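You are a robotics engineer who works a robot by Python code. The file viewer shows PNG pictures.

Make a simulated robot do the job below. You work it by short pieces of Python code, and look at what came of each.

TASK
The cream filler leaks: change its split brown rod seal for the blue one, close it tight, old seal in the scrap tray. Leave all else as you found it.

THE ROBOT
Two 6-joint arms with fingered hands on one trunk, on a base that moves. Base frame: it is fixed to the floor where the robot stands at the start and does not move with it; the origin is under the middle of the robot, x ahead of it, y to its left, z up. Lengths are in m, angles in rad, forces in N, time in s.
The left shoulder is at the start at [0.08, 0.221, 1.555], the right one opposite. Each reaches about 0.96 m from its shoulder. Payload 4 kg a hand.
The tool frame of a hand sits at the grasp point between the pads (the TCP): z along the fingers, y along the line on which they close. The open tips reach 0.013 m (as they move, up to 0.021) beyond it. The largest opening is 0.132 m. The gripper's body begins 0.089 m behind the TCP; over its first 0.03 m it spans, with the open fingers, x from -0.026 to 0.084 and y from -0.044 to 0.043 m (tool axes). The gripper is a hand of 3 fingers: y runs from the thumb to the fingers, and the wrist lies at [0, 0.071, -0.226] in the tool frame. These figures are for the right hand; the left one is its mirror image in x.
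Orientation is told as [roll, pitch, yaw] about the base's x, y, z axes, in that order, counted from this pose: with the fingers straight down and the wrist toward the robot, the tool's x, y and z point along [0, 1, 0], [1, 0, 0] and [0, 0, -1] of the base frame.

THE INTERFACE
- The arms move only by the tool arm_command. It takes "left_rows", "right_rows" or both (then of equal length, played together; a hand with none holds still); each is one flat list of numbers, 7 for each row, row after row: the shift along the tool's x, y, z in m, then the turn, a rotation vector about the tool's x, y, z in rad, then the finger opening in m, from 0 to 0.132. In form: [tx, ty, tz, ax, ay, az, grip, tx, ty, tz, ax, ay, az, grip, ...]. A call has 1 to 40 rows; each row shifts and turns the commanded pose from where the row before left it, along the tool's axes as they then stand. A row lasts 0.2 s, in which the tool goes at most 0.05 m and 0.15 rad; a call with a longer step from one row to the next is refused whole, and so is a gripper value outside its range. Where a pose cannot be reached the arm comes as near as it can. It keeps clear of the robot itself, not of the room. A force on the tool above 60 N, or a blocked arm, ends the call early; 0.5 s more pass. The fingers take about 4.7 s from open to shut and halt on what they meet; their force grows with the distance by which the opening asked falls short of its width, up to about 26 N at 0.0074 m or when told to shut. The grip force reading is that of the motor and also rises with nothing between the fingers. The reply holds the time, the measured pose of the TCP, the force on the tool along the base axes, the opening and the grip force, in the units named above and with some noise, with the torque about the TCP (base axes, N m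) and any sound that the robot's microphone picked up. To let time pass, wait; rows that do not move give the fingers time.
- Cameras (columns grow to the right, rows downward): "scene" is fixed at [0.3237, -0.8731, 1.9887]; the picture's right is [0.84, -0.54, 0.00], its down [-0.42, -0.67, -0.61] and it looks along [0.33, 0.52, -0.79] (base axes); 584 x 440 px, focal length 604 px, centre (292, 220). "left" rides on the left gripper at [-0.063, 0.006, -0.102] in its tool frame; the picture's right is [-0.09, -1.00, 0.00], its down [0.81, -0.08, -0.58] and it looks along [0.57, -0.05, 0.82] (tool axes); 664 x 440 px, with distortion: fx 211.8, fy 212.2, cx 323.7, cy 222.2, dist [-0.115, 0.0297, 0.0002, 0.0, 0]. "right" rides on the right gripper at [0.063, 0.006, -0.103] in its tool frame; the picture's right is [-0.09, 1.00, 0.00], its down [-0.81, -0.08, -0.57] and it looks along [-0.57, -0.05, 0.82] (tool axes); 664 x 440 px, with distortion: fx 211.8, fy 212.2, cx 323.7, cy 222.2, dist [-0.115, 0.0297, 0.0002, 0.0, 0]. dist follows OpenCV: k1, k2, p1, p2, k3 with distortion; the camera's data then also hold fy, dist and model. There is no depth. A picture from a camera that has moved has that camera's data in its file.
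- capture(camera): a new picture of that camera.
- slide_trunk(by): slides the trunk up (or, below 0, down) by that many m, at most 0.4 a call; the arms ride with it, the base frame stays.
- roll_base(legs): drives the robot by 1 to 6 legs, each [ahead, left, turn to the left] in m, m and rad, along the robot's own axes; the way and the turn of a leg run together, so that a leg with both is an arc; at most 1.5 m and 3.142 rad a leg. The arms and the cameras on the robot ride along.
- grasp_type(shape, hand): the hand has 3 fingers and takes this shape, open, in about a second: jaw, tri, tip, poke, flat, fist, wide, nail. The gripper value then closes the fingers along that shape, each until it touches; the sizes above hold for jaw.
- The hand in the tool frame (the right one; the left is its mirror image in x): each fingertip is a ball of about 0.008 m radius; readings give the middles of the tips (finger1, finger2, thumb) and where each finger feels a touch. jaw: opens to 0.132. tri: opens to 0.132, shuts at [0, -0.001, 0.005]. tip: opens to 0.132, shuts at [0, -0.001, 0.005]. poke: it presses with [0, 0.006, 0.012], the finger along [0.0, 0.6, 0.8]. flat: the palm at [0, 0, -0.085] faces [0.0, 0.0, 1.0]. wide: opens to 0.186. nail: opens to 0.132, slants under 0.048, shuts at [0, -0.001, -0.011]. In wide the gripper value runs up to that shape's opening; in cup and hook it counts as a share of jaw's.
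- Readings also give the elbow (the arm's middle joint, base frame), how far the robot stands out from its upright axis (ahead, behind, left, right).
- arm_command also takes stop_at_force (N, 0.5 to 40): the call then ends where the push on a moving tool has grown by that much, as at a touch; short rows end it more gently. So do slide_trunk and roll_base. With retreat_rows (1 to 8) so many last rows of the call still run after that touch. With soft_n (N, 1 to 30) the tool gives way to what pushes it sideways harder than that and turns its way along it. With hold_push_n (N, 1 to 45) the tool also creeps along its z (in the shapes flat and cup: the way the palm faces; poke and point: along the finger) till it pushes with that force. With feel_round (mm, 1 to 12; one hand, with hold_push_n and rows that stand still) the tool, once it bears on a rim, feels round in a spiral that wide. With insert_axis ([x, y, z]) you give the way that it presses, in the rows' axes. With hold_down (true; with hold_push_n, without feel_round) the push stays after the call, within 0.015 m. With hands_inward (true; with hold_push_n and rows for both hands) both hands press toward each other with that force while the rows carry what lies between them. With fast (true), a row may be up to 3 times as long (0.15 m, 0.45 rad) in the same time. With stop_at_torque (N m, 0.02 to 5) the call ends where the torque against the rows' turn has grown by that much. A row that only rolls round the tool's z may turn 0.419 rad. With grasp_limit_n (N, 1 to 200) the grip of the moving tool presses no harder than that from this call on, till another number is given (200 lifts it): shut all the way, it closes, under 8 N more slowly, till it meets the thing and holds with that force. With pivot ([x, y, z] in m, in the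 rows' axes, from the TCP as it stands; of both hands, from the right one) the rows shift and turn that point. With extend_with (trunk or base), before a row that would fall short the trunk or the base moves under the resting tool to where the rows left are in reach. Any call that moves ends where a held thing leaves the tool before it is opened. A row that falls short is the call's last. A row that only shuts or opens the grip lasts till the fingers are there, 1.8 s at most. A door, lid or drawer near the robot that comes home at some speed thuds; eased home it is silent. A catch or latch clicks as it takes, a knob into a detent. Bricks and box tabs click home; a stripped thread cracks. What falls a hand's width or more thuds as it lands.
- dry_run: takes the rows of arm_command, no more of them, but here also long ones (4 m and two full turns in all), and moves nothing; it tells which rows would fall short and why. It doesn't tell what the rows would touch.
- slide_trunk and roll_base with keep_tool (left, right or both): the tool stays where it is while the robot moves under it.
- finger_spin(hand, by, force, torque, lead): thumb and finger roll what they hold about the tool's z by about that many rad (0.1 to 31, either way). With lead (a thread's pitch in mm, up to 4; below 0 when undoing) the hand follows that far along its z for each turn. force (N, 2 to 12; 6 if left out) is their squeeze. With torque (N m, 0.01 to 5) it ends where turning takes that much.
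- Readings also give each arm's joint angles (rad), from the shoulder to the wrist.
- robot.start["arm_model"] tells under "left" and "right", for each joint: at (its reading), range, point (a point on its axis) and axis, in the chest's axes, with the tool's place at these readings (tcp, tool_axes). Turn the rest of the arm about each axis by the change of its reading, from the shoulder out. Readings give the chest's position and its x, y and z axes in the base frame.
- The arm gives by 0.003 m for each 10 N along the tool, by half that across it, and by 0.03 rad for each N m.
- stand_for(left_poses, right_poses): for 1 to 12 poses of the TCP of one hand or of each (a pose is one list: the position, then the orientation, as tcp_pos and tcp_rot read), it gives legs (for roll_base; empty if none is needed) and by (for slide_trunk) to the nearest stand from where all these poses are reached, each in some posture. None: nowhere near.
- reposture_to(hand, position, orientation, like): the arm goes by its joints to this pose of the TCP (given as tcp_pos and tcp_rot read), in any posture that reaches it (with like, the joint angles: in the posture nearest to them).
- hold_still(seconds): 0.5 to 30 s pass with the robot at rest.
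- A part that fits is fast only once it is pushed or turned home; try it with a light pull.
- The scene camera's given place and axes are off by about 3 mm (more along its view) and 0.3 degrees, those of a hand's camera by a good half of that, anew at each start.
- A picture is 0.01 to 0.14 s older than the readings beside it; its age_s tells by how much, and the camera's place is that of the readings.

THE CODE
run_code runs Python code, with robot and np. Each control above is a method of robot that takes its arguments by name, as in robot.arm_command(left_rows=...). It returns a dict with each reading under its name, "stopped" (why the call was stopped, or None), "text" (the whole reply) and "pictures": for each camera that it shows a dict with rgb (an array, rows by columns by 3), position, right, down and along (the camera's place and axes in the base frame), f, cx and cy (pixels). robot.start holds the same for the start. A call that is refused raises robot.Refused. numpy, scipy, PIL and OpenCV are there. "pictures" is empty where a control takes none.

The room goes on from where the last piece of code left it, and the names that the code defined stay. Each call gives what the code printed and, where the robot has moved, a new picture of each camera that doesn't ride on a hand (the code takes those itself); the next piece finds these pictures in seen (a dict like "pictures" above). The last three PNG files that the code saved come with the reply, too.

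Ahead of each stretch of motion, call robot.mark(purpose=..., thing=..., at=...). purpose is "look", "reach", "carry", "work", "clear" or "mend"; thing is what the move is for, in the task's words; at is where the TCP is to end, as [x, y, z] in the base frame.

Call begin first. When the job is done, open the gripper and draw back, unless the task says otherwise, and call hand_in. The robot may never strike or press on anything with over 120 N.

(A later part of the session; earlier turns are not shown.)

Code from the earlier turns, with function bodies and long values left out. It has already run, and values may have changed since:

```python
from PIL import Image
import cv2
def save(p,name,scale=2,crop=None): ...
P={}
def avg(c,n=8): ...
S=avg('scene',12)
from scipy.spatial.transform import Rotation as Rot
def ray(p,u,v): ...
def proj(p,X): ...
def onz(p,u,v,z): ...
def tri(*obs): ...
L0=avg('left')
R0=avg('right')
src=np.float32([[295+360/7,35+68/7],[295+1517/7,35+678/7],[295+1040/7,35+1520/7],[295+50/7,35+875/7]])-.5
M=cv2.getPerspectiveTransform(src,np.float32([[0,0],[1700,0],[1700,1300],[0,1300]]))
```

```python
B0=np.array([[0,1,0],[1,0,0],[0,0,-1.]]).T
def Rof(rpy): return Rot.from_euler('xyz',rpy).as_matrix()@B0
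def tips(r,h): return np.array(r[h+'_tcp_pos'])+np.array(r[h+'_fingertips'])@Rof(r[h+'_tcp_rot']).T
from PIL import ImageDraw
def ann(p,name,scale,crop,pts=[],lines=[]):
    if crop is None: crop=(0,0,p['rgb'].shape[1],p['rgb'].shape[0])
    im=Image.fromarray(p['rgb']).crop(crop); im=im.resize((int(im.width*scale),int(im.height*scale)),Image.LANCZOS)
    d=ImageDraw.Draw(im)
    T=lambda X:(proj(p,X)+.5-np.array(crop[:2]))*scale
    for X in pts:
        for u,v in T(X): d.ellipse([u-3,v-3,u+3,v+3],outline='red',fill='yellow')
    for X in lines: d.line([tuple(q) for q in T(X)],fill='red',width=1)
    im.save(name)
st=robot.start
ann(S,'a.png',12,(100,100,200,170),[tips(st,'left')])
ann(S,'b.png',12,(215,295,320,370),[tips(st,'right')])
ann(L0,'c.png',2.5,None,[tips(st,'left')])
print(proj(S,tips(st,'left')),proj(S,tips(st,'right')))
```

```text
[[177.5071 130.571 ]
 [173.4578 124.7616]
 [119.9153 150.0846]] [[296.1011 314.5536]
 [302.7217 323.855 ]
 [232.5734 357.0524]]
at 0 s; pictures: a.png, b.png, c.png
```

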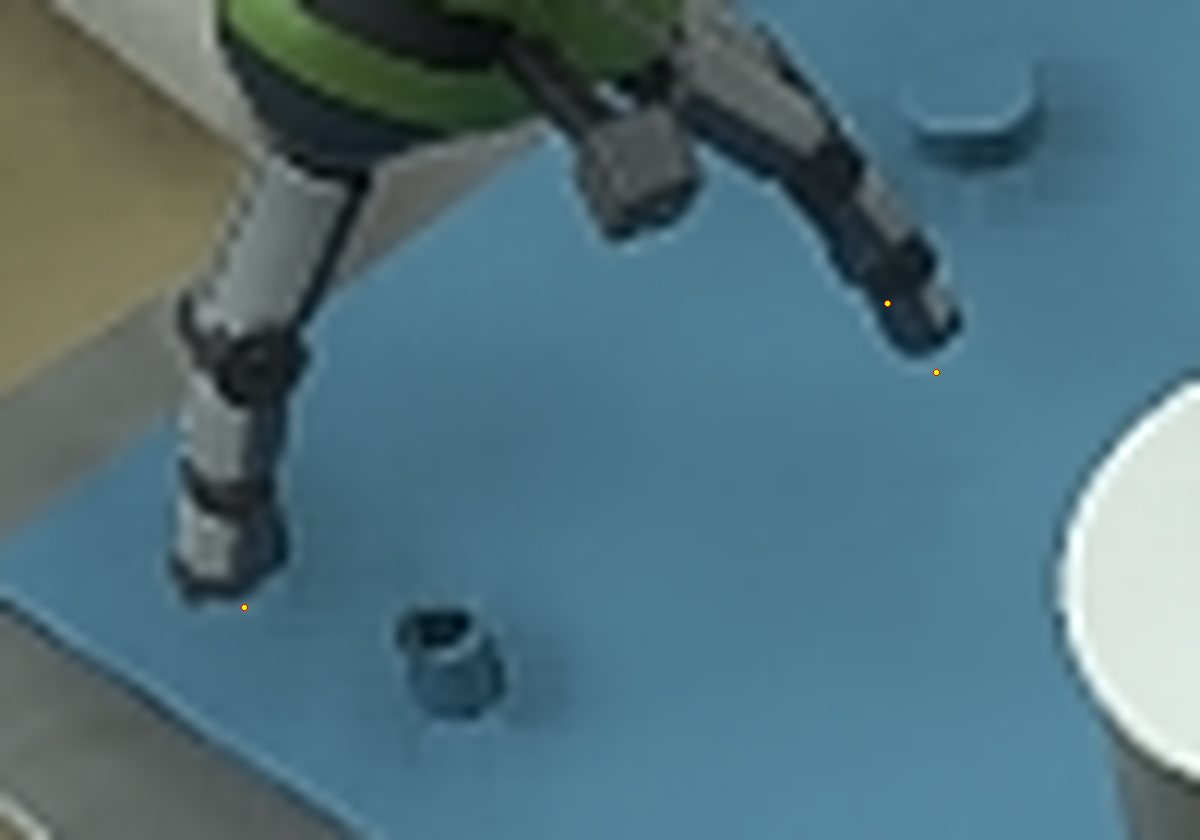

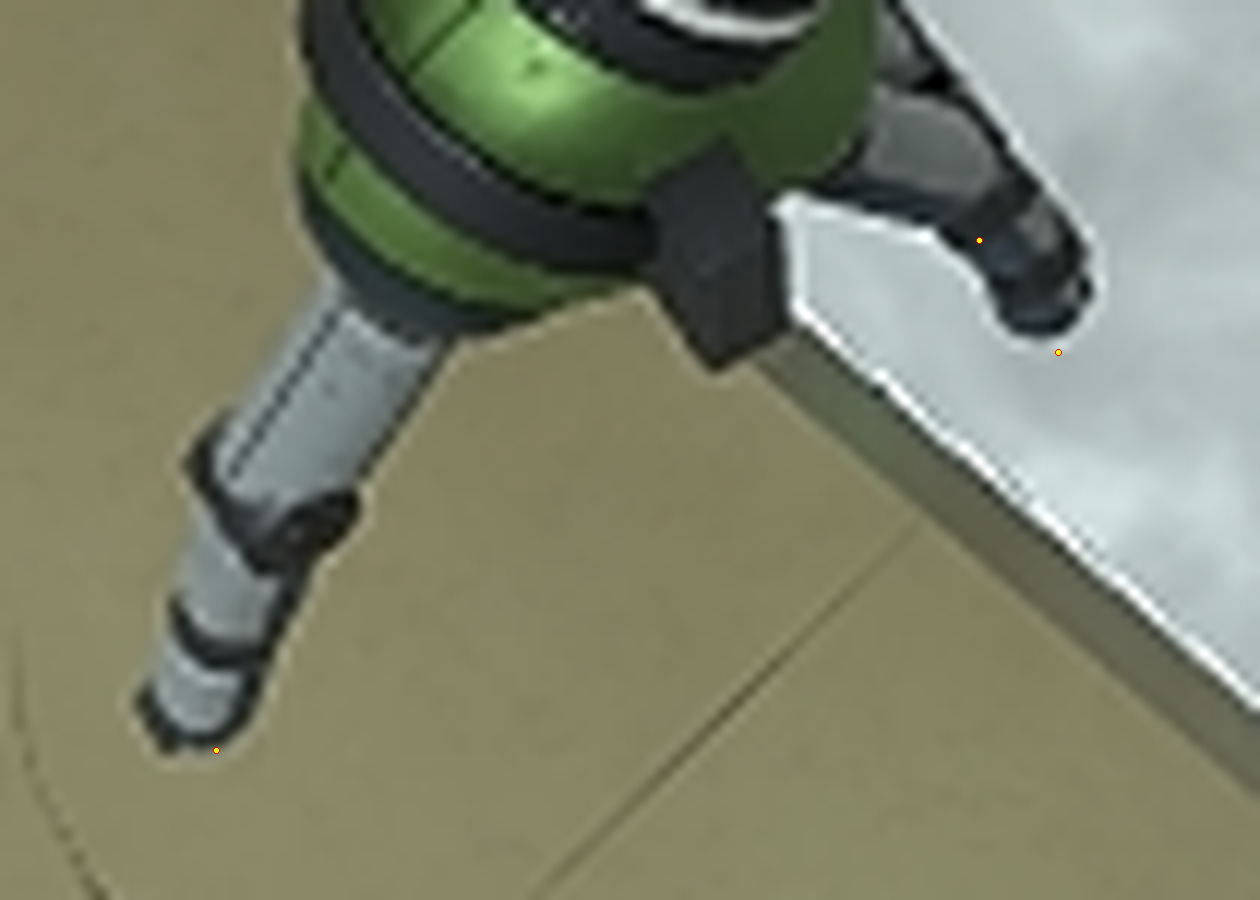

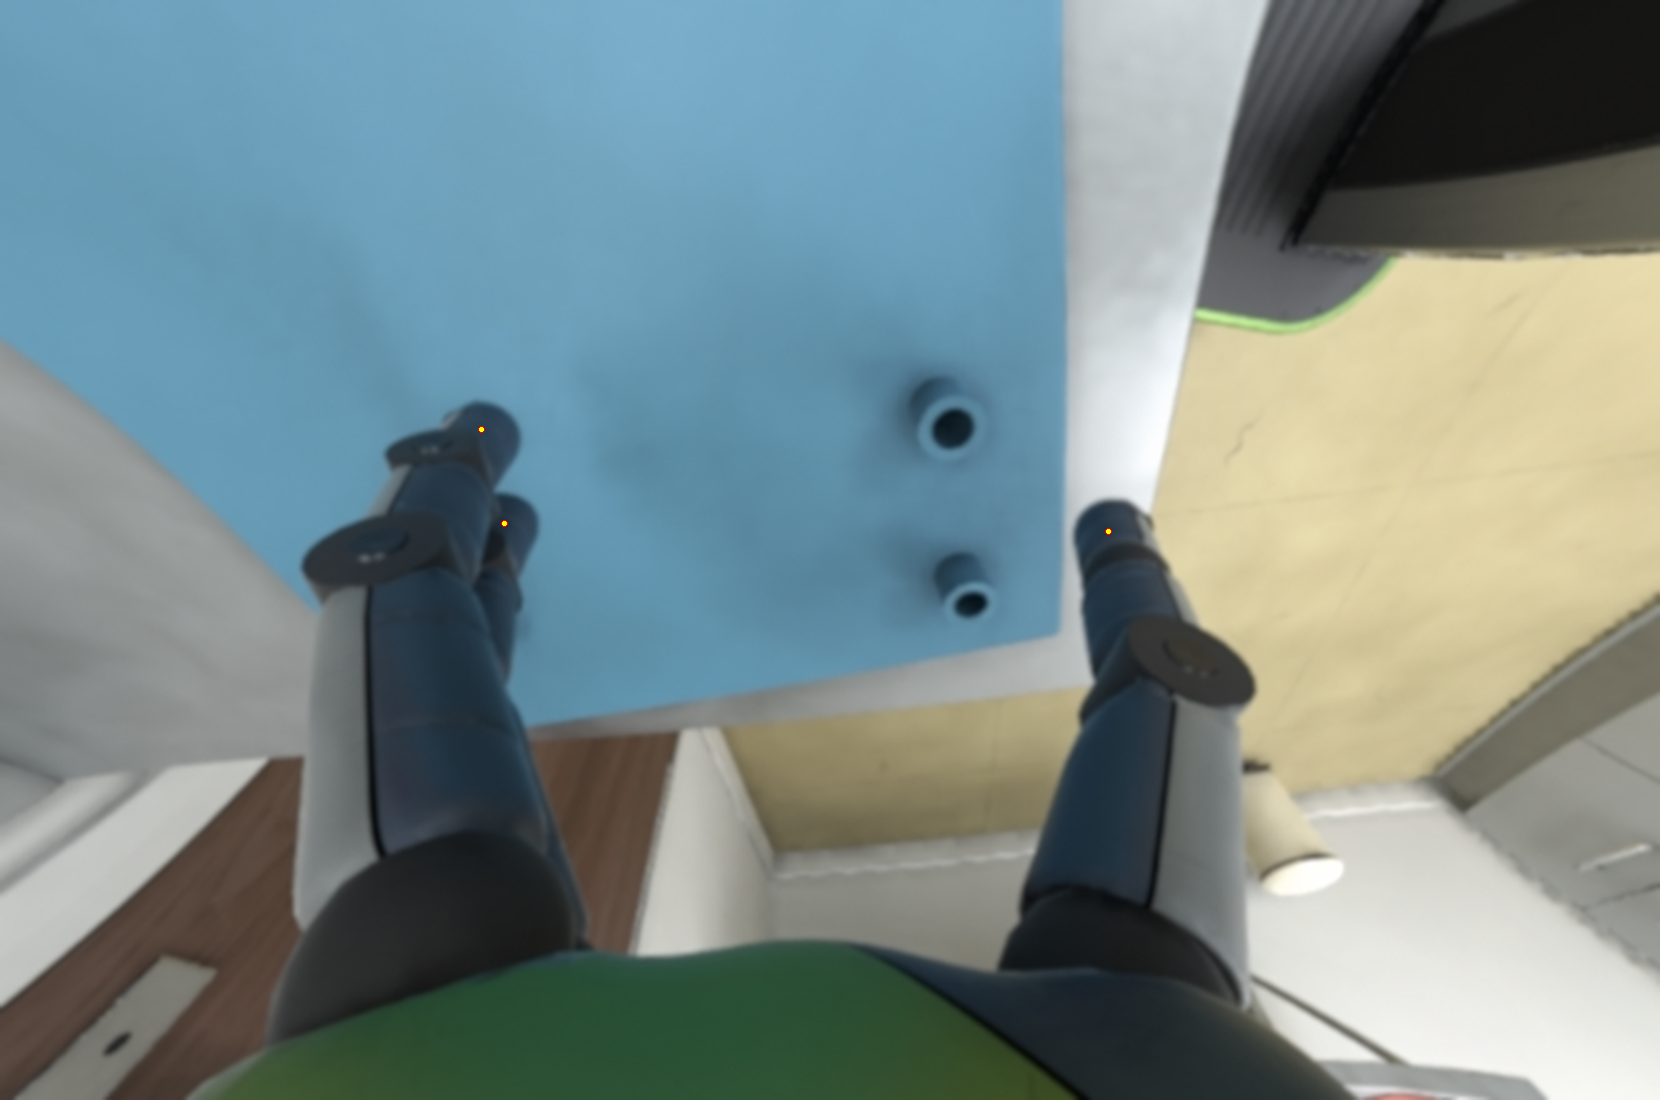

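```python
def fixS(p):
    p=dict(p); p['cx']=292-1.3; p['cy']=220-4.5; return p
S=fixS(S)
print('mat corner',tri((S,90+60/8-.5,75+582/8-.5),(L0,1060/2.5-.5,632/2.5-.5)))
print('tube',tri((S,90+372/8-.5,75+617/8-.5),(L0,953/2.5-.5,427/2.5-.5)))
print('table corner',tri((S,966/2.5-.5,1026/2.5-.5),(R0,1052/2.5-.5,783/2.5-.5)))
F=lambda u,v:(160+u/10-.5,115+v/10-.5)
Mx=lambda u,v:(90+u/8-.5,75+v/8-.5)
for zt in [0.88,0.89]:
    print(zt)
    for n,uv,dz in [('mat1',Mx(60,582),.003),('mat2',Mx(735,1028),.003),('mat3',Mx(1390,455),.003),('mat4',Mx(730,85),.003),('seal',F(195,665),.012),('plate corner',F(265,935),.008),('block corner',F(425,783),.05),('tray',F(1290,398),.03),('tray',F(1635,635),.03),('tray',F(1365,860),.03),('tray',F(1020,630),.03),('boss',Mx(728,260),.015),('cardL',(295+50/7,35+875/7),0.005),('cardR',(295+1040/7,35+1520/7),0.005)]:
        print(n,onz(S,*uv,zt+dz))
for z in np.arange(.92,1.14,.02): print(round(z,2),'barrelbase',onz(S,*F(990,1070),z),'cap',onz(S,*F(975,785),z),'knob',onz(S,*F(958,572),z),'lid',onz(S,*F(568,320),z),'noz',onz(S,*F(1235,952),z))
```

```text
mat corner (array([0.4888, 0.2983, 0.8855]), [0.0005, 0.0005])
tube (array([0.5619, 0.2097, 0.9054]), [0.0006, 0.0006])
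table corner (array([ 0.6912, -0.6275,  0.8778]), [0.0005, 0.0005])
0.88
mat1 [0.4892 0.3002 0.883 ]
mat2 [0.5888 0.0206 0.883 ]
mat3 [0.8744 0.1222 0.883 ]
mat4 [0.775  0.4024 0.883 ]
seal [0.6121 0.0778 0.892 ]
plate corner [ 0.59   -0.0028  0.888 ]
block corner [ 0.6306 -0.0157  0.93  ]
tray [ 0.8721 -0.0039  0.91  ]
tray [ 0.8997 -0.1132  0.91  ]
tray [ 0.8082 -0.1367  0.91  ]
tray [ 0.7774 -0.0333  0.91  ]
boss [0.7302 0.309  0.895 ]
cardL [ 0.903  -0.0185  0.885 ]
cardR [ 1.0143 -0.4186  0.885 ]
0.89
mat1 [0.4877 0.2896 0.893 ]
mat2 [0.5864 0.0125 0.893 ]
mat3 [0.8695 0.1132 0.893 ]
mat4 [0.7709 0.3909 0.893 ]
seal [0.6095 0.0691 0.902 ]
plate corner [ 0.5876 -0.0107  0.898 ]
block corner [ 0.6277 -0.0238  0.94  ]
tray [ 0.867 -0.012  0.92 ]
tray [ 0.8944 -0.1203  0.92  ]
tray [ 0.8038 -0.1435  0.92  ]
tray [ 0.7732 -0.0411  0.92  ]
boss [0.7265 0.2982 0.905 ]
cardL [ 0.8978 -0.0262  0.895 ]
cardR [ 1.008  -0.4227  0.895 ]
0.92 barrelbase [ 0.7009 -0.1493  0.92  ] cap [ 0.7401 -0.0764  0.92  ] knob [ 0.7702 -0.0175  0.92  ] lid [0.7317 0.1057 0.92  ] noz [ 0.7645 -0.1502  0.92  ]
0.94 barrelbase [ 0.6938 -0.1628  0.94  ] cap [ 0.7323 -0.0913  0.94  ] knob [ 0.7619 -0.0335  0.94  ] lid [0.724  0.0874 0.94  ] noz [ 0.7563 -0.1638  0.94  ]
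0.96 barrelbase [ 0.6867 -0.1764  0.96  ] cap [ 0.7245 -0.1062  0.96  ] knob [ 0.7535 -0.0495  0.96  ] lid [0.7164 0.0691 0.96  ] noz [ 0.748  -0.1773  0.96  ]
0.98 barrelbase [ 0.6797 -0.1899  0.98  ] cap [ 0.7167 -0.1211  0.98  ] knob [ 0.7452 -0.0655  0.98  ] lid [0.7087 0.0507 0.98  ] noz [ 0.7398 -0.1908  0.98  ]
1.0 barrelbase [ 0.6726 -0.2034  1.    ] cap [ 0.7089 -0.136   1.    ] knob [ 0.7368 -0.0815  1.    ] lid [0.7011 0.0324 1.    ] noz [ 0.7315 -0.2043  1.    ]
1.02 barrelbase [ 0.6656 -0.217   1.02  ] cap [ 0.7011 -0.1509  1.02  ] knob [ 0.7284 -0.0975  1.02  ] lid [0.6935 0.0141 1.02  ] noz [ 0.7233 -0.2179  1.02  ]
1.04 barrelbase [ 0.6585 -0.2305  1.04  ] cap [ 0.6933 -0.1658  1.04  ] knob [ 0.7201 -0.1135  1.04  ] lid [ 0.6858 -0.0042  1.04  ] noz [ 0.715  -0.2314  1.04  ]
1.06 barrelbase [ 0.6514 -0.2441  1.06  ] cap [ 0.6855 -0.1807  1.06  ] knob [ 0.7117 -0.1295  1.06  ] lid [ 0.6782 -0.0225  1.06  ] noz [ 0.7068 -0.2449  1.06  ]
1.08 barrelbase [ 0.6444 -0.2576  1.08  ] cap [ 0.6777 -0.1957  1.08  ] knob [ 0.7034 -0.1456  1.08  ] lid [ 0.6706 -0.0408  1.08  ] noz [ 0.6985 -0.2585  1.08  ]
1.1 barrelbase [ 0.6373 -0.2712  1.1   ] cap [ 0.67   -0.2106  1.1   ] knob [ 0.695  -0.1616  1.1   ] lid [ 0.6629 -0.0592  1.1   ] noz [ 0.6903 -0.272   1.1   ]
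1.12 barrelbase [ 0.6303 -0.2847  1.12  ] cap [ 0.6622 -0.2255  1.12  ] knob [ 0.6867 -0.1776  1.12  ] lid [ 0.6553 -0.0775  1.12  ] noz [ 0.682  -0.2855  1.12  ]
at 0 s; pictures: none, as the robot has not moved
```

```python
from scipy.optimize import least_squares
AM=st['arm_model']
CH=[np.array(st['chest position']),np.array(st['chest axes']).T]
def fk(h,q,ch=None,full=False):
    ch=ch or CH
    m=AM[h];R=np.eye(3);t=np.zeros(3);pts=[]
    for i in range(7):
        a=np.array(m['axis'][i]);p=np.array(m['point'][i]);pts.append(ch[0]+ch[1]@(R@p+t))
        if np.linalg.norm(a)<.5: continue
        Ri=Rot.from_rotvec(a/np.linalg.norm(a)*(q[i]-m['at'][i])).as_matrix()
        t=t+R@(p-Ri@p);R=R@Ri
    pos=ch[0]+ch[1]@(R@np.array(m['tcp'])+t);Rt=ch[1]@R@np.array(m['tool_axes']).T
    return (pos,Rt,np.array(pts)) if full else (pos,Rt)
idx=[0,1,3,4,5,6]
def ik(h,pos,R,q0,ch=None):
    lo=np.array(AM[h]['range'])[idx,0];hi=np.array(AM[h]['range'])[idx,1]
    def f(x):
        q=np.zeros(7);q[idx]=x;p,Rt=fk(h,q,ch);return np.r_[p-pos,.3*Rot.from_matrix(Rt@R.T).as_rotvec()]
    s=least_squares(f,np.clip(np.array(q0)[idx],lo+1e-4,hi-1e-4),bounds=(lo,hi),max_nfev=40)
    q=np.zeros(7);q[idx]=s.x;return q,np.linalg.norm(s.fun)
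print(fk('left',st['left_joint angles']))
for h in ['right','left']:
  for z in [1.02,1.14]:
    for sg in [1,-1]:
        q=st[h+'_joint angles']
        for y in range(0,331,30):
            q,e=ik(h,np.array([.697,-.156,z]),Rof([0,0,np.radians(sg*y)]),q)
            print(h,z,sg*y,np.round(q,2),round(e,4))
```

```text
(array([0.5982, 0.2196, 0.9437]), array([[-0.    ,  1.    ,  0.0011],
       [ 1.    , -0.    , -0.    ],
       [-0.    ,  0.0011, -1.    ]]))
right 1.02 0 [-0.1   1.04  0.    0.21  0.07 -1.89  0.1 ] 0.0287
right 1.02 30 [-0.15  1.04  0.    0.21 -0.25 -1.86 -0.37] 0.025
right 1.02 60 [-0.19  1.03  0.    0.21 -0.51 -1.7  -0.8 ] 0.0099
right 1.02 90 [-0.22  1.1   0.    0.03 -0.69 -1.39 -1.13] 0.0114
right 1.02 120 [-0.22  1.08  0.    0.03 -0.77 -1.11 -1.52] 0.0385
right 1.02 150 [-0.19  1.08  0.    0.03 -0.67 -0.78 -2.02] 0.0624
right 1.02 180 [-0.12  1.07  0.    0.03 -0.16 -0.55 -2.91] 0.0747
right 1.02 210 [-0.23  1.03  0.    0.03 -0.33 -0.46 -3.  ] 0.1318
right 1.02 240 [-0.29  0.9   0.    0.03 -0.72 -0.12 -3.  ] 0.224
right 1.02 270 [ 0.01  1.09  0.    0.03 -2.4   1.28 -1.86] 0.0224
right 1.02 300 [-0.01  1.03  0.    0.21 -2.55  1.62 -2.18] 0.0011
right 1.02 330 [-0.05  1.04  0.    0.21 -2.78  1.81 -2.59] 0.0201
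right 1.02 0 [-0.1   1.04  0.    0.21  0.07 -1.89  0.1 ] 0.0287
right 1.02 -30 [-0.05  1.04  0.    0.21  0.37 -1.81  0.55] 0.0201
right 1.02 -60 [-0.01  1.03  0.    0.21  0.59 -1.62  0.97] 0.0011
right 1.02 -90 [ 0.01  1.09  0.    0.03  0.74 -1.28  1.29] 0.0224
right 1.02 -120 [-0.    1.08  0.    0.03  0.77 -0.98  1.7 ] 0.0491
right 1.02 -150 [-0.05  1.07  0.    0.03  0.53 -0.66  2.32] 0.0693
right 1.02 -180 [-0.06  1.06  0.    0.03  0.17 -0.53  3.  ] 0.0848
right 1.02 -210 [ 0.06  0.99  0.    0.03  0.45 -0.37  3.  ] 0.1705
right 1.02 -240 [-0.22  1.08  0.    0.03  2.37  1.11  1.62] 0.0385
right 1.02 -270 [-0.22  1.1   0.    0.03  2.45  1.39  2.01] 0.0114
right 1.02 -300 [-0.19  1.03  0.    0.21  2.63  1.7   2.34] 0.0099
right 1.02 -330 [-0.15  1.02  0.    0.25  2.86  1.87  2.76] 0.0269
right 1.14 0 [-0.1   1.28  0.    0.03  0.07 -2.01  0.1 ] 0.0037
right 1.14 30 [-0.15  1.28  0.    0.03 -0.26 -1.98 -0.4 ] 0.0052
right 1.14 60 [-0.19  1.28  0.    0.03 -0.52 -1.82 -0.85] 0.0212
right 1.14 90 [-0.22  1.27  0.    0.03 -0.68 -1.59 -1.27] 0.046
right 1.14 120 [-0.22  1.26  0.    0.03 -0.71 -1.31 -1.68] 0.0745
right 1.14 150 [-0.19  1.26  0.    0.03 -0.56 -1.01 -2.2 ] 0.0994
right 1.14 180 [-0.12  1.26  0.    0.03 -0.12 -0.83 -2.96] 0.1121
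right 1.14 210 [-0.24  1.23  0.    0.03 -0.27 -0.76 -3.  ] 0.169
right 1.14 240 [-0.35  1.13  0.    0.03 -0.55 -0.54 -3.  ] 0.2723
right 1.14 270 [ 0.01  1.26  0.    0.03 -2.43  1.48 -1.71] 0.0576
right 1.14 300 [-0.01  1.27  0.    0.03 -2.54  1.74 -2.12] 0.0305
right 1.14 330 [-0.05  1.28  0.    0.03 -2.76  1.93 -2.55] 0.0104
right 1.14 0 [-0.1   1.28  0.    0.03  0.07 -2.01  0.1 ] 0.0037
right 1.14 -30 [-0.05  1.28  0.    0.03  0.38 -1.93  0.59] 0.0104
right 1.14 -60 [-0.01  1.27  0.    0.03  0.6  -1.74  1.03] 0.0305
right 1.14 -90 [ 0.01  1.26  0.    0.03  0.71 -1.48  1.43] 0.0576
right 1.14 -120 [-0.    1.26  0.    0.03  0.68 -1.18  1.87] 0.0856
right 1.14 -150 [-0.05  1.26  0.    0.03  0.41 -0.91  2.48] 0.1065
right 1.14 -180 [-0.05  1.26  0.    0.03  0.15 -0.81  3.  ] 0.1228
right 1.14 -210 [ 0.08  1.2   0.    0.03  0.36 -0.7   3.  ] 0.21
right 1.14 -240 [ 0.14  1.03  0.    0.03  0.77 -0.29  3.  ] 0.3119
right 1.14 -270 [-0.22  1.27  0.    0.03  2.46  1.59  1.88] 0.046
right 1.14 -300 [-0.19  1.28  0.    0.03  2.62  1.82  2.29] 0.0212
right 1.14 -330 [-0.15  1.26  0.    0.09  2.86  2.01  2.73] 0.0083
left 1.02 0 [-0.5   1.08  0.    0.21  0.32 -1.72  0.48] 0.0965
left 1.02 30 [-0.47  1.07  0.    0.21  0.57 -1.54  0.89] 0.0789
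left 1.02 60 [-0.45  1.05  0.    0.21  0.72 -1.29  1.28] 0.0543
left 1.02 90 [-0.46  1.04  0.    0.21  0.75 -0.98  1.69] 0.0283
left 1.02 120 [-0.5   1.03  0.    0.21  0.56 -0.68  2.25] 0.008
left 1.02 150 [-0.52  1.11  0.    0.03  0.14 -0.43  3.  ] 0.0191
left 1.02 180 [-0.42  1.05  0.    0.03  0.42 -0.3   3.  ] 0.1343
left 1.02 210 [-0.63  1.04  0.    0.21  2.39  1.01  1.49] 0.0306
left 1.02 240 [-0.64  1.05  0.    0.21  2.43  1.31  1.9 ] 0.0567
left 1.02 270 [-0.62  1.07  0.    0.21  2.59  1.56  2.28] 0.081
left 1.02 300 [-0.59  1.08  0.    0.21  2.85  1.73  2.7 ] 0.0977
left 1.02 330 [-0.58  1.02  0.    0.34  2.86  1.87  3.  ] 0.1429
left 1.02 0 [-0.5   1.08  0.    0.21  0.32 -1.72  0.48] 0.0965
left 1.02 -30 [-0.54  1.09  0.    0.21  0.01 -1.79  0.02] 0.1033
left 1.02 -60 [-0.59  1.08  0.    0.21 -0.3  -1.73 -0.44] 0.0976
left 1.02 -90 [-0.62  1.07  0.    0.21 -0.55 -1.56 -0.86] 0.0809
left 1.02 -120 [-0.64  1.05  0.    0.21 -0.71 -1.31 -1.24] 0.0566
left 1.02 -150 [-0.63  1.04  0.    0.21 -0.75 -1.01 -1.65] 0.0305
left 1.02 -180 [-0.6   1.03  0.    0.21 -0.59 -0.71 -2.19] 0.0094
left 1.02 -210 [-0.56  1.11  0.    0.03 -0.12 -0.44 -3.  ] 0.0088
left 1.02 -240 [-0.66  1.06  0.    0.03 -0.39 -0.32 -3.  ] 0.1246
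left 1.02 -270 [-0.46  1.04  0.    0.21 -2.39  0.98 -1.45] 0.0284
left 1.02 -300 [-0.45  1.05  0.    0.21 -2.42  1.29 -1.86] 0.0544
left 1.02 -330 [-0.47  1.07  0.    0.21 -2.58  1.54 -2.25] 0.079
left 1.14 0 [-0.5   1.23  0.    0.21  0.34 -1.91  0.53] 0.067
left 1.14 30 [-0.47  1.22  0.    0.21  0.58 -1.72  0.99] 0.0482
left 1.14 60 [-0.45  1.21  0.    0.21  0.7  -1.46  1.4 ] 0.022
left 1.14 90 [-0.46  1.28  0.    0.03  0.71 -1.09  1.77] 0.0034
left 1.14 120 [-0.49  1.28  0.    0.03  0.5  -0.81  2.34] 0.0249
left 1.14 150 [-0.52  1.28  0.    0.03  0.13 -0.67  3.  ] 0.0417
left 1.14 180 [-0.41  1.23  0.    0.03  0.35 -0.57  3.  ] 0.1576
left 1.14 210 [-0.36  1.08  0.    0.03  0.76 -0.19  3.  ] 0.2699
left 1.14 240 [-0.64  1.21  0.    0.21  2.45  1.49  1.78] 0.0246
left 1.14 270 [-0.63  1.22  0.    0.21  2.58  1.74  2.19] 0.0504
left 1.14 300 [-0.59  1.23  0.    0.21  2.83  1.93  2.65] 0.0683
left 1.14 330 [-0.58  1.2   0.    0.27  2.86  2.01  3.  ] 0.1173
left 1.14 0 [-0.5   1.23  0.    0.21  0.34 -1.91  0.53] 0.067
left 1.14 -30 [-0.54  1.23  0.    0.21  0.02 -1.99  0.02] 0.0742
left 1.14 -60 [-0.59  1.23  0.    0.21 -0.31 -1.93 -0.49] 0.0682
left 1.14 -90 [-0.63  1.22  0.    0.21 -0.56 -1.74 -0.95] 0.0503
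left 1.14 -120 [-0.64  1.21  0.    0.21 -0.69 -1.49 -1.36] 0.0245
left 1.14 -150 [-0.64  1.28  0.    0.03 -0.71 -1.12 -1.72] 0.0011
left 1.14 -180 [-0.6   1.28  0.    0.03 -0.53 -0.83 -2.28] 0.0234
left 1.14 -210 [-0.57  1.28  0.    0.03 -0.11 -0.68 -3.  ] 0.0356
left 1.14 -240 [-0.68  1.24  0.    0.03 -0.33 -0.58 -3.  ] 0.1468
left 1.14 -270 [-0.74  1.1   0.    0.03 -0.7  -0.26 -3.  ] 0.2612
left 1.14 -300 [-0.45  1.21  0.    0.21 -2.44  1.46 -1.74] 0.0221
left 1.14 -330 [-0.47  1.22  0.    0.21 -2.56  1.72 -2.15] 0.0484
at 0 s; pictures: none, as the robot has not moved
```

```python
print('base corner',onz(S,75,347,.3),onz(S,125,435,.3))
def seed(h,pos,yaw,ch):
    sh=ch[0]+np.array([.074,.221 if h=='left' else -.221,0]); az=np.arctan2(pos[1]-sh[1],pos[0]-sh[0]); rel=(yaw-az+np.pi)%(2*np.pi)-np.pi
    s=1 if h=='left' else -1
    return [s*az,.6,0,1.1,s*.7*np.sin(rel),-1.5,s*rel]
def feas(h,pos,ch):
    out=''
    for y in range(-225,181,15):
        q,e=ik(h,np.array(pos),Rof([0,0,np.radians(y)]),seed(h,pos,np.radians(y),ch),ch)
        out+=('#' if q[3]>.5 else '+') if e<5e-4 else '.'
        if y in(-180,-90,0,90): out=out[:-1]+'['+out[-1]+']'
    return out
for dx,dy,dz in [(.16,0,0),(.2,0,0),(.2,0,-.08),(.24,0,0)]:
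    ch=[CH[0]+[dx,dy,dz],CH[1]];print(dx,dy,dz)
    for h,n,p in [('right','knob',[.697,-.156,1.085]),('right','knobup',[.697,-.156,1.15]),('left','cap',[.697,-.156,1.017]),('left','capup',[.697,-.156,1.14]),('left','seal',[.612,.078,.9]),('left','sealup',[.6,.078,1.14]),('left','tray',[.835,-.075,.905])]:
        print('%6s %7s'%(h,n),feas(h,p,ch))
```

```text
base corner [0.2079 0.1589 0.3   ] [ 0.2312 -0.168   0.3   ]
0.16 0 0
 right    knob ###[#].####[#].....[.].....[.]######
 right  knobup ###[.].####[.].....[.].....[.].####.
  left     cap .##[#]#####[#].....[+]#####[#]##.###
  left   capup .##[#]####.[.].....[.]..###[#]##.###
  left    seal ###[#]#####[#]#....[.].####[#]######
  left  sealup ##.[#]###..[.].....[.].....[#]####.#
  left    tray ...[.].....[.].....[.].....[.]......
0.2 0 0
 right    knob ###[#].####[#].....[.].....[.]######
 right  knobup ###[#].####[.].....[.].....[.].#####
  left     cap .##[#]#####[.].....[.]#####[#]##.###
  left   capup .##[#]###..[.].....[.]..###[#]##.###
  left    seal ###[#]#####[#]#....[.].####[#]######
  left  sealup #.#[#]###..[.].....[.].....[#]###.##
  left    tray #.#[#]+....[.].....[.].....[.]+##.##
0.2 0 -0.08
 right    knob ###[#].####[.].....[.].....[.].#####
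 right  knobup ###[.].###.[.].....[.].....[.]..###.
  left     cap .##[#]####.[.].....[.]..###[#]##.###
  left   capup .##[#]##...[.].....[.]...##[#]##.###
  left    seal ###[#]#####[.].....[.]...##[#]######
  left  sealup #..[#]#....[.].....[.].....[.].##..#
  left    tray #.#[#]###+.[.].....[.]....#[#]###.##
0.24 0 0
 right    knob ###[#].####[#].....[.].....[.]######
 right  knobup ###[#].####[.].....[.].....[.].#####
  left     cap .##[#]####.[.].....[.].####[#]##.###
  left   capup .##[#]###..[.].....[.]..###[#]##.###
  left    seal #.#[#]#####[#].....[.].####[#]###.##
  left  sealup #.#[#]##...[.].....[.].....[#]###.##
  left    tray #.#[#]##+..[.].....[.]....+[#]###.##
at 0 s; pictures: none, as the robot has not moved
```

```python
robot.mark(purpose='reach',thing='knob of the cream filler',at=[0.697,-0.156,1.085])
r=robot.roll_base(legs=[[0.22,0,0]])
print(r['text'])
L1=avg('left',4);R1=avg('right',4)
save(L1,'l.png',2);save(R1,'r.png',2)
```

```text
time: 1.9
left_tcp_pos: [0.8214, 0.2211, 0.9391]
left_tcp_rot: [0.002, 0.006, 0.002]
left_contact_force: [-0.1, 0.6, 0.2]
left_wrist_torque: [0.0, 0.04, -0.02]
left_finger_gap: 0.132
left_grip_force: 0.1
left_shape: jaw
left_fingertips: [[-0.0124, 0.0731, 0.0046], [0.0124, 0.0739, 0.005], [0.0004, -0.0745, 0.0036]]
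left_joint angles: [0.0, 0.674, 0.0, 0.663, 0.0, -2.033, 0.0]
left_elbow: [0.562, 0.2214, 1.2855]
right_tcp_pos: [0.7902, -0.3983, 0.9407]
right_tcp_rot: [0.001, 0.004, 0.002]
right_contact_force: [0.7, -0.8, 0.5]
right_wrist_torque: [0.01, 0.01, -0.02]
right_finger_gap: 0.1319
right_grip_force: 0.0
right_shape: jaw
right_fingertips: [[0.0121, 0.0741, 0.0045], [-0.0121, 0.0738, 0.0042], [0.0, -0.075, 0.0035]]
right_joint angles: [0.311, 0.642, 0.0, 0.724, -0.22, -2.028, -0.34]
right_elbow: [0.5414, -0.2951, 1.2786]
trunk travel left (down, up): [-0.808, 0.032]
robot x, y, heading: [0.2196, 0.002, 0.002]
stands out: [0.73, 0.29, 0.292, 0.449]
chest position: [0.2303, -0.0011, 1.5552]
chest axes: [[1.0, 0.0014, -0.007], [-0.0014, 1.0, 0.0005], [0.007, -0.0005, 1.0]]
at 2 s; pictures: scene, l.png, r.png
```

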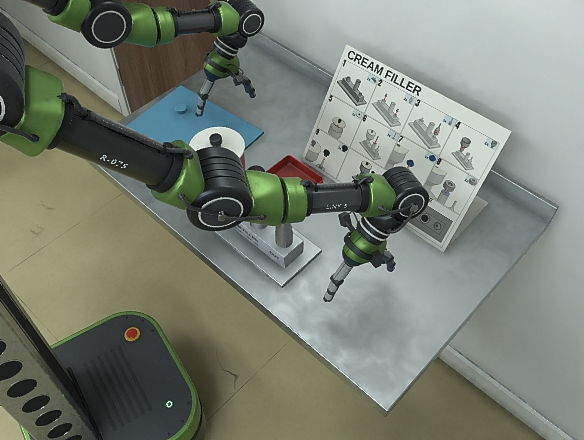

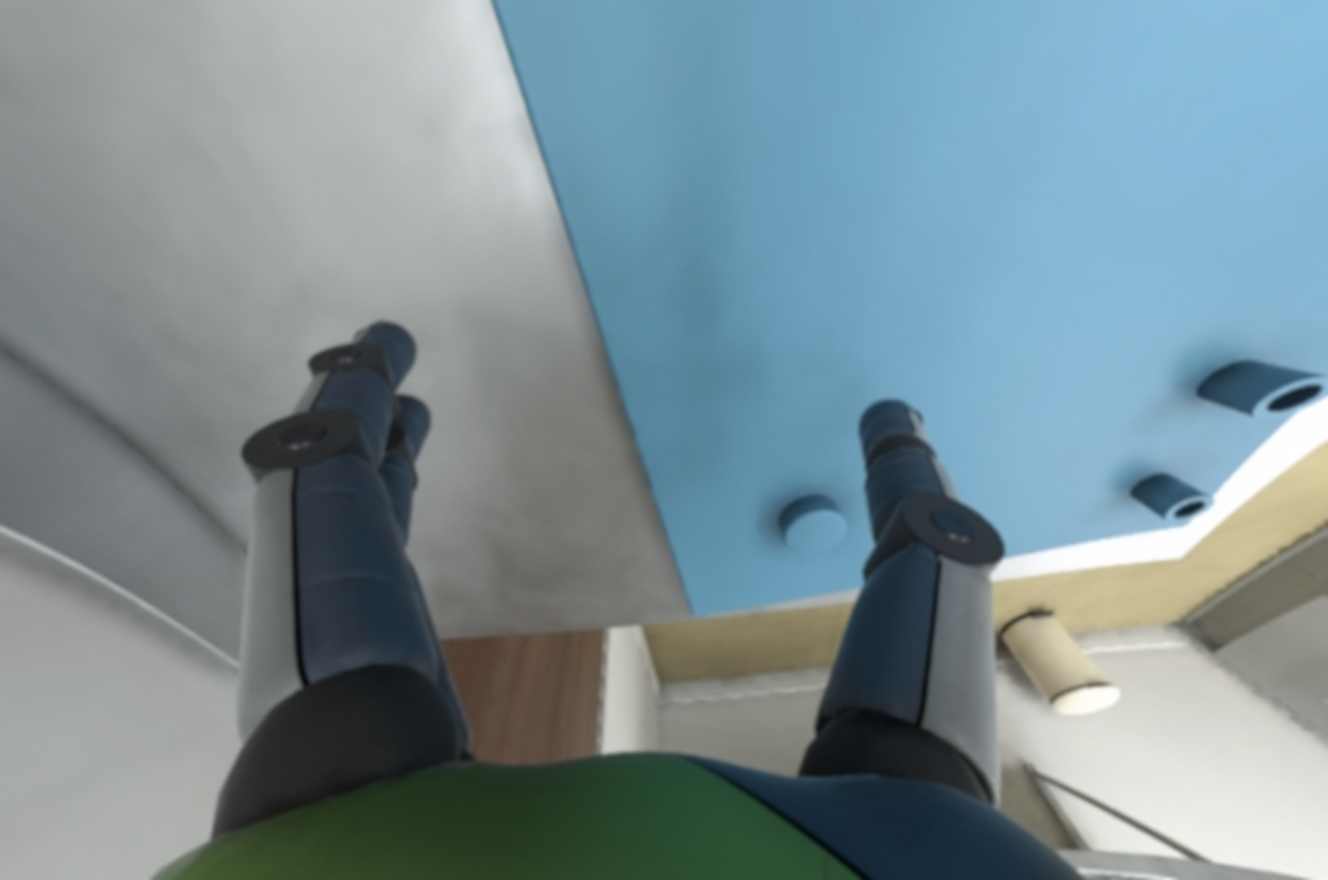

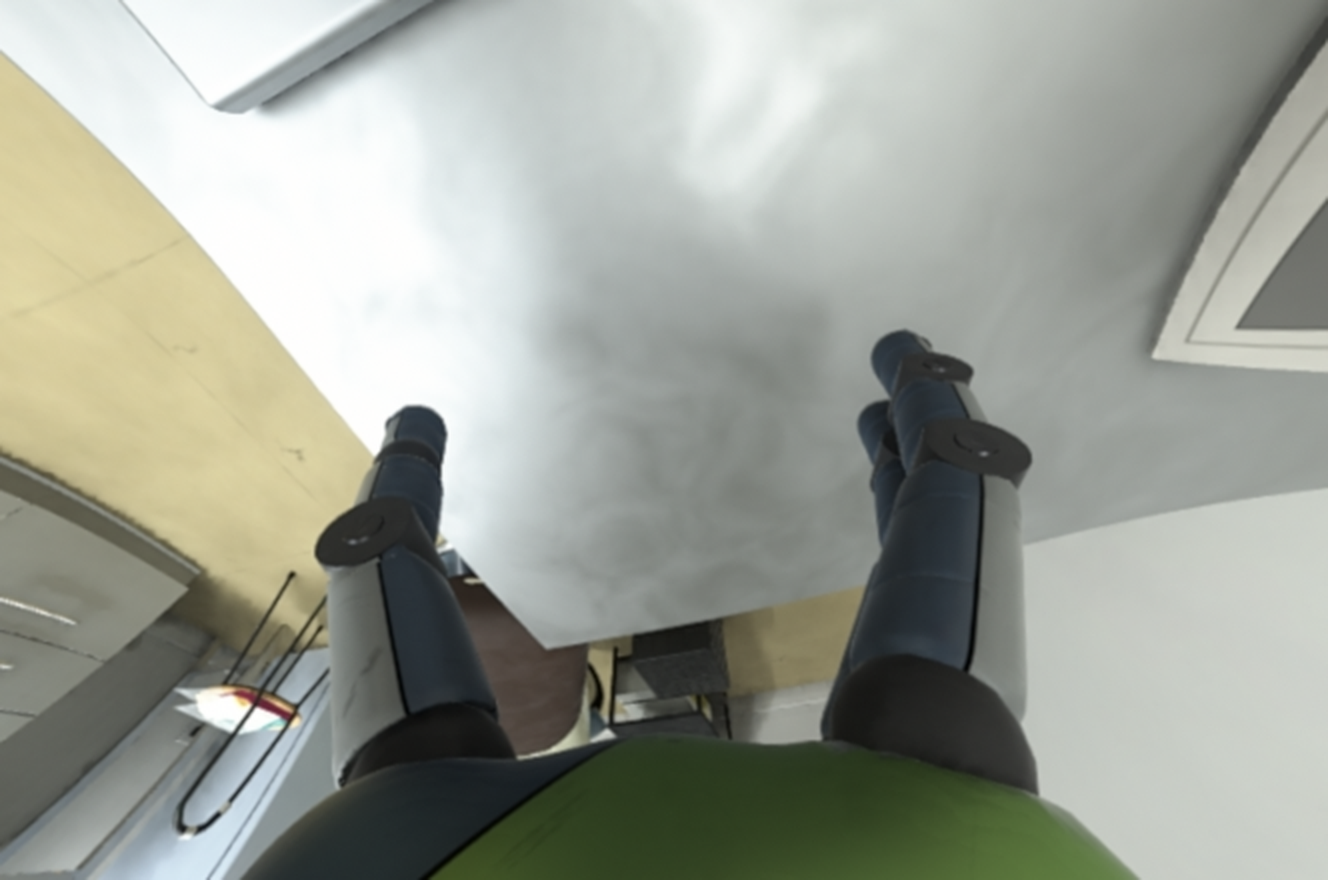

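```python
S1=fixS(avg('scene',8))
save(S1,'a.png',12,(215,205,335,295))
print('mat corner',tri((S,*Mx(730,85)),(L1,693/2-.5,616/2-.5)))
print('tube1',tri((L1,1294/2-.5,397/2-.5),(L0,953/2.5-.5,427/2.5-.5)))
print('tube2',tri((L1,1189/2-.5,509/2-.5),(L0,971/2.5-.5,603/2.5-.5)))
print('tabcorner',tri((S,966/2.5-.5,1026/2.5-.5),(R1,548/2-.5,648/2-.5)))
print('cardcorner',tri((S,295+1040/7-.5,35+1520/7-.5),(R1,1152/2-.5,358/2-.5)))
def state():
    global cur
    cur=robot.capture(camera='scene'); return cur
print(state().keys())
def pose(h,r=None):
    r=r or state(); return np.array(r[h+'_tcp_pos']),Rof(r[h+'_tcp_rot'])
def Ry(deg): return Rof([0,0,np.radians(deg)])
def torows(p0,R0,poses):
    rows=[]
    for p,R,g in poses:
        rows+=list(R0.T@(p-p0))+list(Rot.from_matrix(R0.T@R).as_rotvec())+[float(g)]
        p0,R0=p,R
    return [float(x) for x in rows]
CH=[np.array(r['chest position']),np.array(r['chest axes']).T]
for yaw in [150,-135]:
    tgt=np.array([.697,-.165,1.15])
    q1,e=ik('right',tgt,Ry(yaw),seed('right',tgt,np.radians(yaw),CH));q0=np.array(r['right_joint angles'])
    print(q1,e)
    for s in np.linspace(0,1,11):
        p,R=fk('right',q0+(q1-q0)*s);print(p,np.degrees(Rot.from_matrix(R@B0.T).as_euler('xyz')).round())
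```

```text
mat corner (array([0.7745, 0.4008, 0.8857]), [0.001, 0.001])
tube1 (array([0.563 , 0.2085, 0.907 ]), [0.0002, 0.0002])
tube2 (array([0.5413, 0.2696, 0.9068]), [0.0001, 0.0001])
tabcorner (array([ 0.6926, -0.6284,  0.8777]), [0.002, 0.002])
cardcorner (array([ 1.0122, -0.4185,  0.8856]), [0.0016, 0.0016])
dict_keys(['stopped', 'text', 'taken', 'pictures'])
[-0.268   0.0571  0.      2.2228 -0.4826 -1.7244 -2.5612] 6.901481004416611e-11
[ 0.7873 -0.3985  0.9432] [0. 0. 0.]
[ 0.8111 -0.3613  0.9533] [ 4. -6. 14.]
[ 0.8251 -0.3226  0.9678] [  5. -12.  29.]
[ 0.8293 -0.2847  0.9855] [  5. -16.  44.]
[ 0.8245 -0.2497  1.0053] [  3. -19.  60.]
[ 0.812  -0.2194  1.0264] [ -0. -20.  76.]
[ 0.7936 -0.1951  1.0485] [ -3. -19.  93.]
[ 0.7712 -0.1775  1.0714] [ -5. -16. 109.]
[ 0.7466 -0.1669  1.0956] [ -5. -12. 123.]
[ 0.7216 -0.1629  1.1215] [ -4.  -6. 137.]
[ 0.697 -0.165  1.15 ] [  0.  -0. 150.]
[-0.0162  0.0546  0.      2.2259  0.4682 -1.7164  2.578 ] 1.1789048405941854e-10
[ 0.7873 -0.3985  0.9432] [0. 0. 0.]
[ 0.8137 -0.3987  0.9529] [ -7.  -8. -11.]
[ 0.8308 -0.395   0.9695] [-11. -17. -24.]
[ 0.838  -0.3865  0.9902] [-10. -25. -37.]
[ 0.8357 -0.3724  1.0124] [ -6. -31. -53.]
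[ 0.8251 -0.3522  1.0343] [  0. -33. -71.]
[ 0.808  -0.3257  1.0553] [  7. -30. -88.]
[ 0.7857 -0.293   1.0758] [  11.  -24. -103.]
[ 0.7596 -0.2544  1.0971] [  11.  -17. -115.]
[ 0.7301 -0.2112  1.1212] [   7.   -8. -126.]
[ 0.697 -0.165  1.15 ] [  -0.   -0. -135.]
at 2 s; pictures: a.png
```

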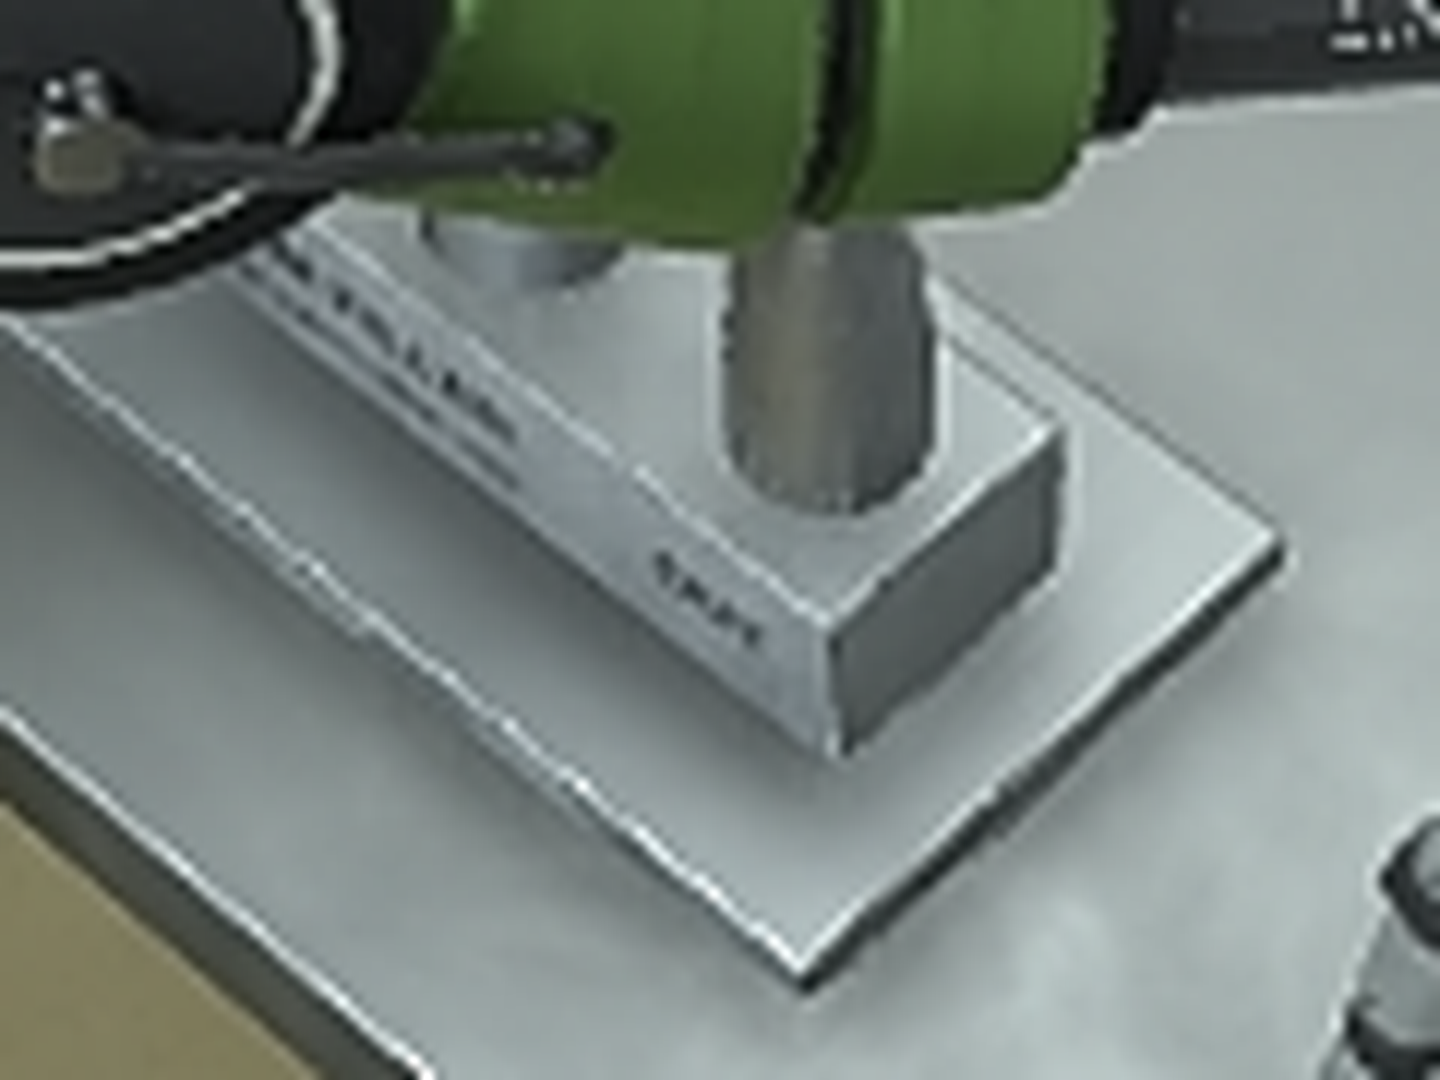

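```python
cur=r
G=lambda u,v:(215+u/12-.5,205+v/12-.5)
print('plate corner',tri((S1,*G(803,975)),(R1,215/2-.5,108/2-.5)))
for z in [.888,.892]: print(onz(S1,*G(803,975),z),onz(S1,*G(1278,537),z),onz(S1,*G(838,755),z),onz(S1,*G(1060,562),z))
for z in [.92,.925,.93]: print(onz(S1,*G(828,628),z),onz(S1,*G(1058,425),z),onz(S,*F(425,783),z))
def pose(h): return np.array(cur[h+'_tcp_pos']),Rof(cur[h+'_tcp_rot'])
from math import comb
def bez(P,s):
    P=np.array(P,float);n=len(P)-1;return sum(comb(n,i)*s**i*(1-s)**(n-i)*P[i] for i in range(n+1))
def ease(n):
    w=np.minimum(np.minimum(np.arange(n)+.7,np.arange(n)[::-1]+.7),max(1.,min(3,n/3)));return np.cumsum(w)/w.sum()
def path(h,pts,eul,g,n,yaw0=None):
    """Bezier through control points; eul: control points (deg) after the present one"""
    p0,R0=pose(h);e0=np.degrees(cur[h+'_tcp_rot'])
    ref=eul[-1][2] if yaw0 is None else yaw0
    e0[2]+=360*round((ref-e0[2])/360)
    return [(bez([p0]+list(pts),s),Rof(np.radians(bez([e0]+list(eul),s))),g) for s in ease(n)]
def check(h,poses,v=True):
    ch=[np.array(cur['chest position']),np.array(cur['chest axes']).T];q=cur[h+'_joint angles']
    rows=np.array(torows(*pose(h),poses)).reshape(-1,7)
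    for (p,R,g) in poses:
        q,e=ik(h,p,R,q,ch)
        if v: print(p,np.degrees(Rot.from_matrix(R@B0.T).as_euler('xyz')).round(),q.round(2),round(e,4))
    print('max step',np.linalg.norm(rows[:,:3],axis=1).max(),np.linalg.norm(rows[:,3:6],axis=1).max())
    print(robot.dry_run(**{h+'_rows':rows.ravel().tolist()})['text'])
def show(h,r=None):
    r=r or cur
    print('t',r['time'],'stopped',r['stopped'])
    known=('time','chest','stands','robot x','trunk','left_','right_')
    for l in r['text'].split('\n'):
        if (l.startswith(h+'_') and 'elbow' not in l and 'shape' not in l) or not l.startswith(known): print(' ',l)
def run(h,poses,v=True,**kw):
    global cur
    cur=robot.arm_command(**{h+'_rows':torows(*pose(h),poses)},**kw)
    if v: show(h)
    return cur
def rows(h,rw,v=True,**kw):
    global cur
    cur=robot.arm_command(**{h+'_rows':[float(x) for x in np.ravel(rw)]},**kw)
    if v: show(h)
    return cur
pp=path('right',[[.79,-.40,1.06],[.76,-.33,1.16],[.70,-.175,1.15]],[[0,-28,50],[0,-20,100],[0,0,150]],.066,22,yaw0=0)
check('right',pp)
```

```text
plate corner (array([ 0.6655, -0.3039,  0.8898]), [0.0022, 0.0022])
[ 0.6658 -0.3006  0.888 ] [ 0.7892 -0.2682  0.888 ] [ 0.6955 -0.2649  0.888 ] [ 0.7523 -0.2513  0.888 ]
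[ 0.6646 -0.3027  0.892 ] [ 0.7875 -0.2704  0.892 ] [ 0.6942 -0.2672  0.892 ] [ 0.7508 -0.2535  0.892 ]
[ 0.6975 -0.2591  0.92  ] [ 0.756  -0.2441  0.92  ] [ 0.6335 -0.0076  0.92  ]
[ 0.6957 -0.2619  0.925 ] [ 0.754 -0.247  0.925] [ 0.632  -0.0117  0.925 ]
[ 0.694  -0.2648  0.93  ] [ 0.752 -0.25   0.93 ] [ 0.6306 -0.0157  0.93  ]
[ 0.7902 -0.3983  0.945 ] [ 0. -1.  2.] [ 0.31  0.65  0.    0.72 -0.23 -2.01 -0.37] 0.0029
[ 0.79   -0.3981  0.9554] [ 0. -3.  6.] [ 0.31  0.6   0.    0.82 -0.27 -2.01 -0.46] 0.0091
[ 0.7895 -0.3971  0.9716] [ 0. -6. 13.] [ 0.31  0.52  0.    1.01 -0.32 -2.01 -0.61] 0.0138
[ 0.7884 -0.3948  0.9891] [  0. -10.  21.] [ 0.31  0.45  0.    1.18 -0.36 -2.01 -0.78] 0.0135
[ 0.7868 -0.3914  1.0062] [  0. -12.  29.] [ 0.31  0.41  0.    1.31 -0.38 -2.01 -0.93] 0.0107
[ 0.7848 -0.3867  1.0227] [  0. -14.  36.] [ 0.32  0.38  0.    1.41 -0.4  -2.01 -1.08] 0.0072
[ 0.7823 -0.3809  1.0386] [  0. -16.  44.] [ 0.31  0.36  0.    1.49 -0.41 -2.01 -1.23] 0.004
[ 0.7793 -0.3739  1.0537] [  0. -17.  52.] [ 0.31  0.35  0.    1.55 -0.41 -2.01 -1.37] 0.0015
[ 0.7759 -0.3656  1.068 ] [  0. -18.  60.] [ 0.3   0.34  0.    1.61 -0.42 -2.01 -1.51] 0.0
[ 0.7719 -0.3561  1.0814] [  0. -18.  67.] [ 0.29  0.33  0.    1.66 -0.42 -2.   -1.64] 0.0
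[ 0.7675 -0.3454  1.0938] [  0. -18.  75.] [ 0.27  0.33  0.    1.71 -0.42 -1.99 -1.76] 0.0
[ 0.7626 -0.3334  1.1053] [  0. -17.  83.] [ 0.24  0.32  0.    1.76 -0.43 -1.99 -1.88] 0.0
[ 0.7573 -0.3202  1.1156] [  0. -17.  90.] [ 0.21  0.31  0.    1.8  -0.44 -1.98 -1.99] 0.0
[ 0.7514 -0.3057  1.1247] [  0. -15.  98.] [ 0.17  0.29  0.    1.85 -0.44 -1.97 -2.09] 0.0
[ 0.7451 -0.2899  1.1326] [  0. -14. 106.] [ 0.13  0.28  0.    1.91 -0.45 -1.95 -2.19] 0.0
[ 0.7383 -0.2729  1.1392] [  0. -12. 114.] [ 0.08  0.25  0.    1.96 -0.46 -1.93 -2.28] 0.0
[ 0.7311 -0.2545  1.1443] [  0. -10. 121.] [ 0.02  0.22  0.    2.02 -0.46 -1.9  -2.36] 0.0
[ 0.7233 -0.2348  1.148 ] [  0.  -8. 129.] [-0.04  0.18  0.    2.08 -0.47 -1.86 -2.44] 0.0
[ 0.7151 -0.2138  1.1502] [  0.  -5. 137.] [-0.11  0.14  0.    2.13 -0.47 -1.82 -2.5 ] 0.0
[ 0.7073 -0.1937  1.1507] [  0.  -2. 144.] [-0.18  0.1   0.    2.18 -0.47 -1.77 -2.55] 0.0
[ 0.7022 -0.1806  1.1503] [  0.  -1. 148.] [-0.22  0.07  0.    2.21 -0.47 -1.73 -2.57] 0.0
[ 0.7   -0.175  1.15 ] [  0.   0. 150.] [-0.24  0.06  0.    2.22 -0.47 -1.71 -2.58] 0.0
max step 0.022667747690059678 0.14541950057637812
right hand would fall short: row 1, 2, 3, 4, 5, 6, 7, 8 (row 1: joint 5 at its end (1 is at the shoulder); short by 0.004 m and 0.017 rad; another posture of the arm reaches the last pose; with extend_with the robot looks for a place from which the rows are in reach)
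right fingertips at the last pose, as now bent (base frame): [[0.626, -0.148, 1.147], [0.638, -0.127, 1.147], [0.761, -0.212, 1.149]]
at 2 s; pictures: scene
```

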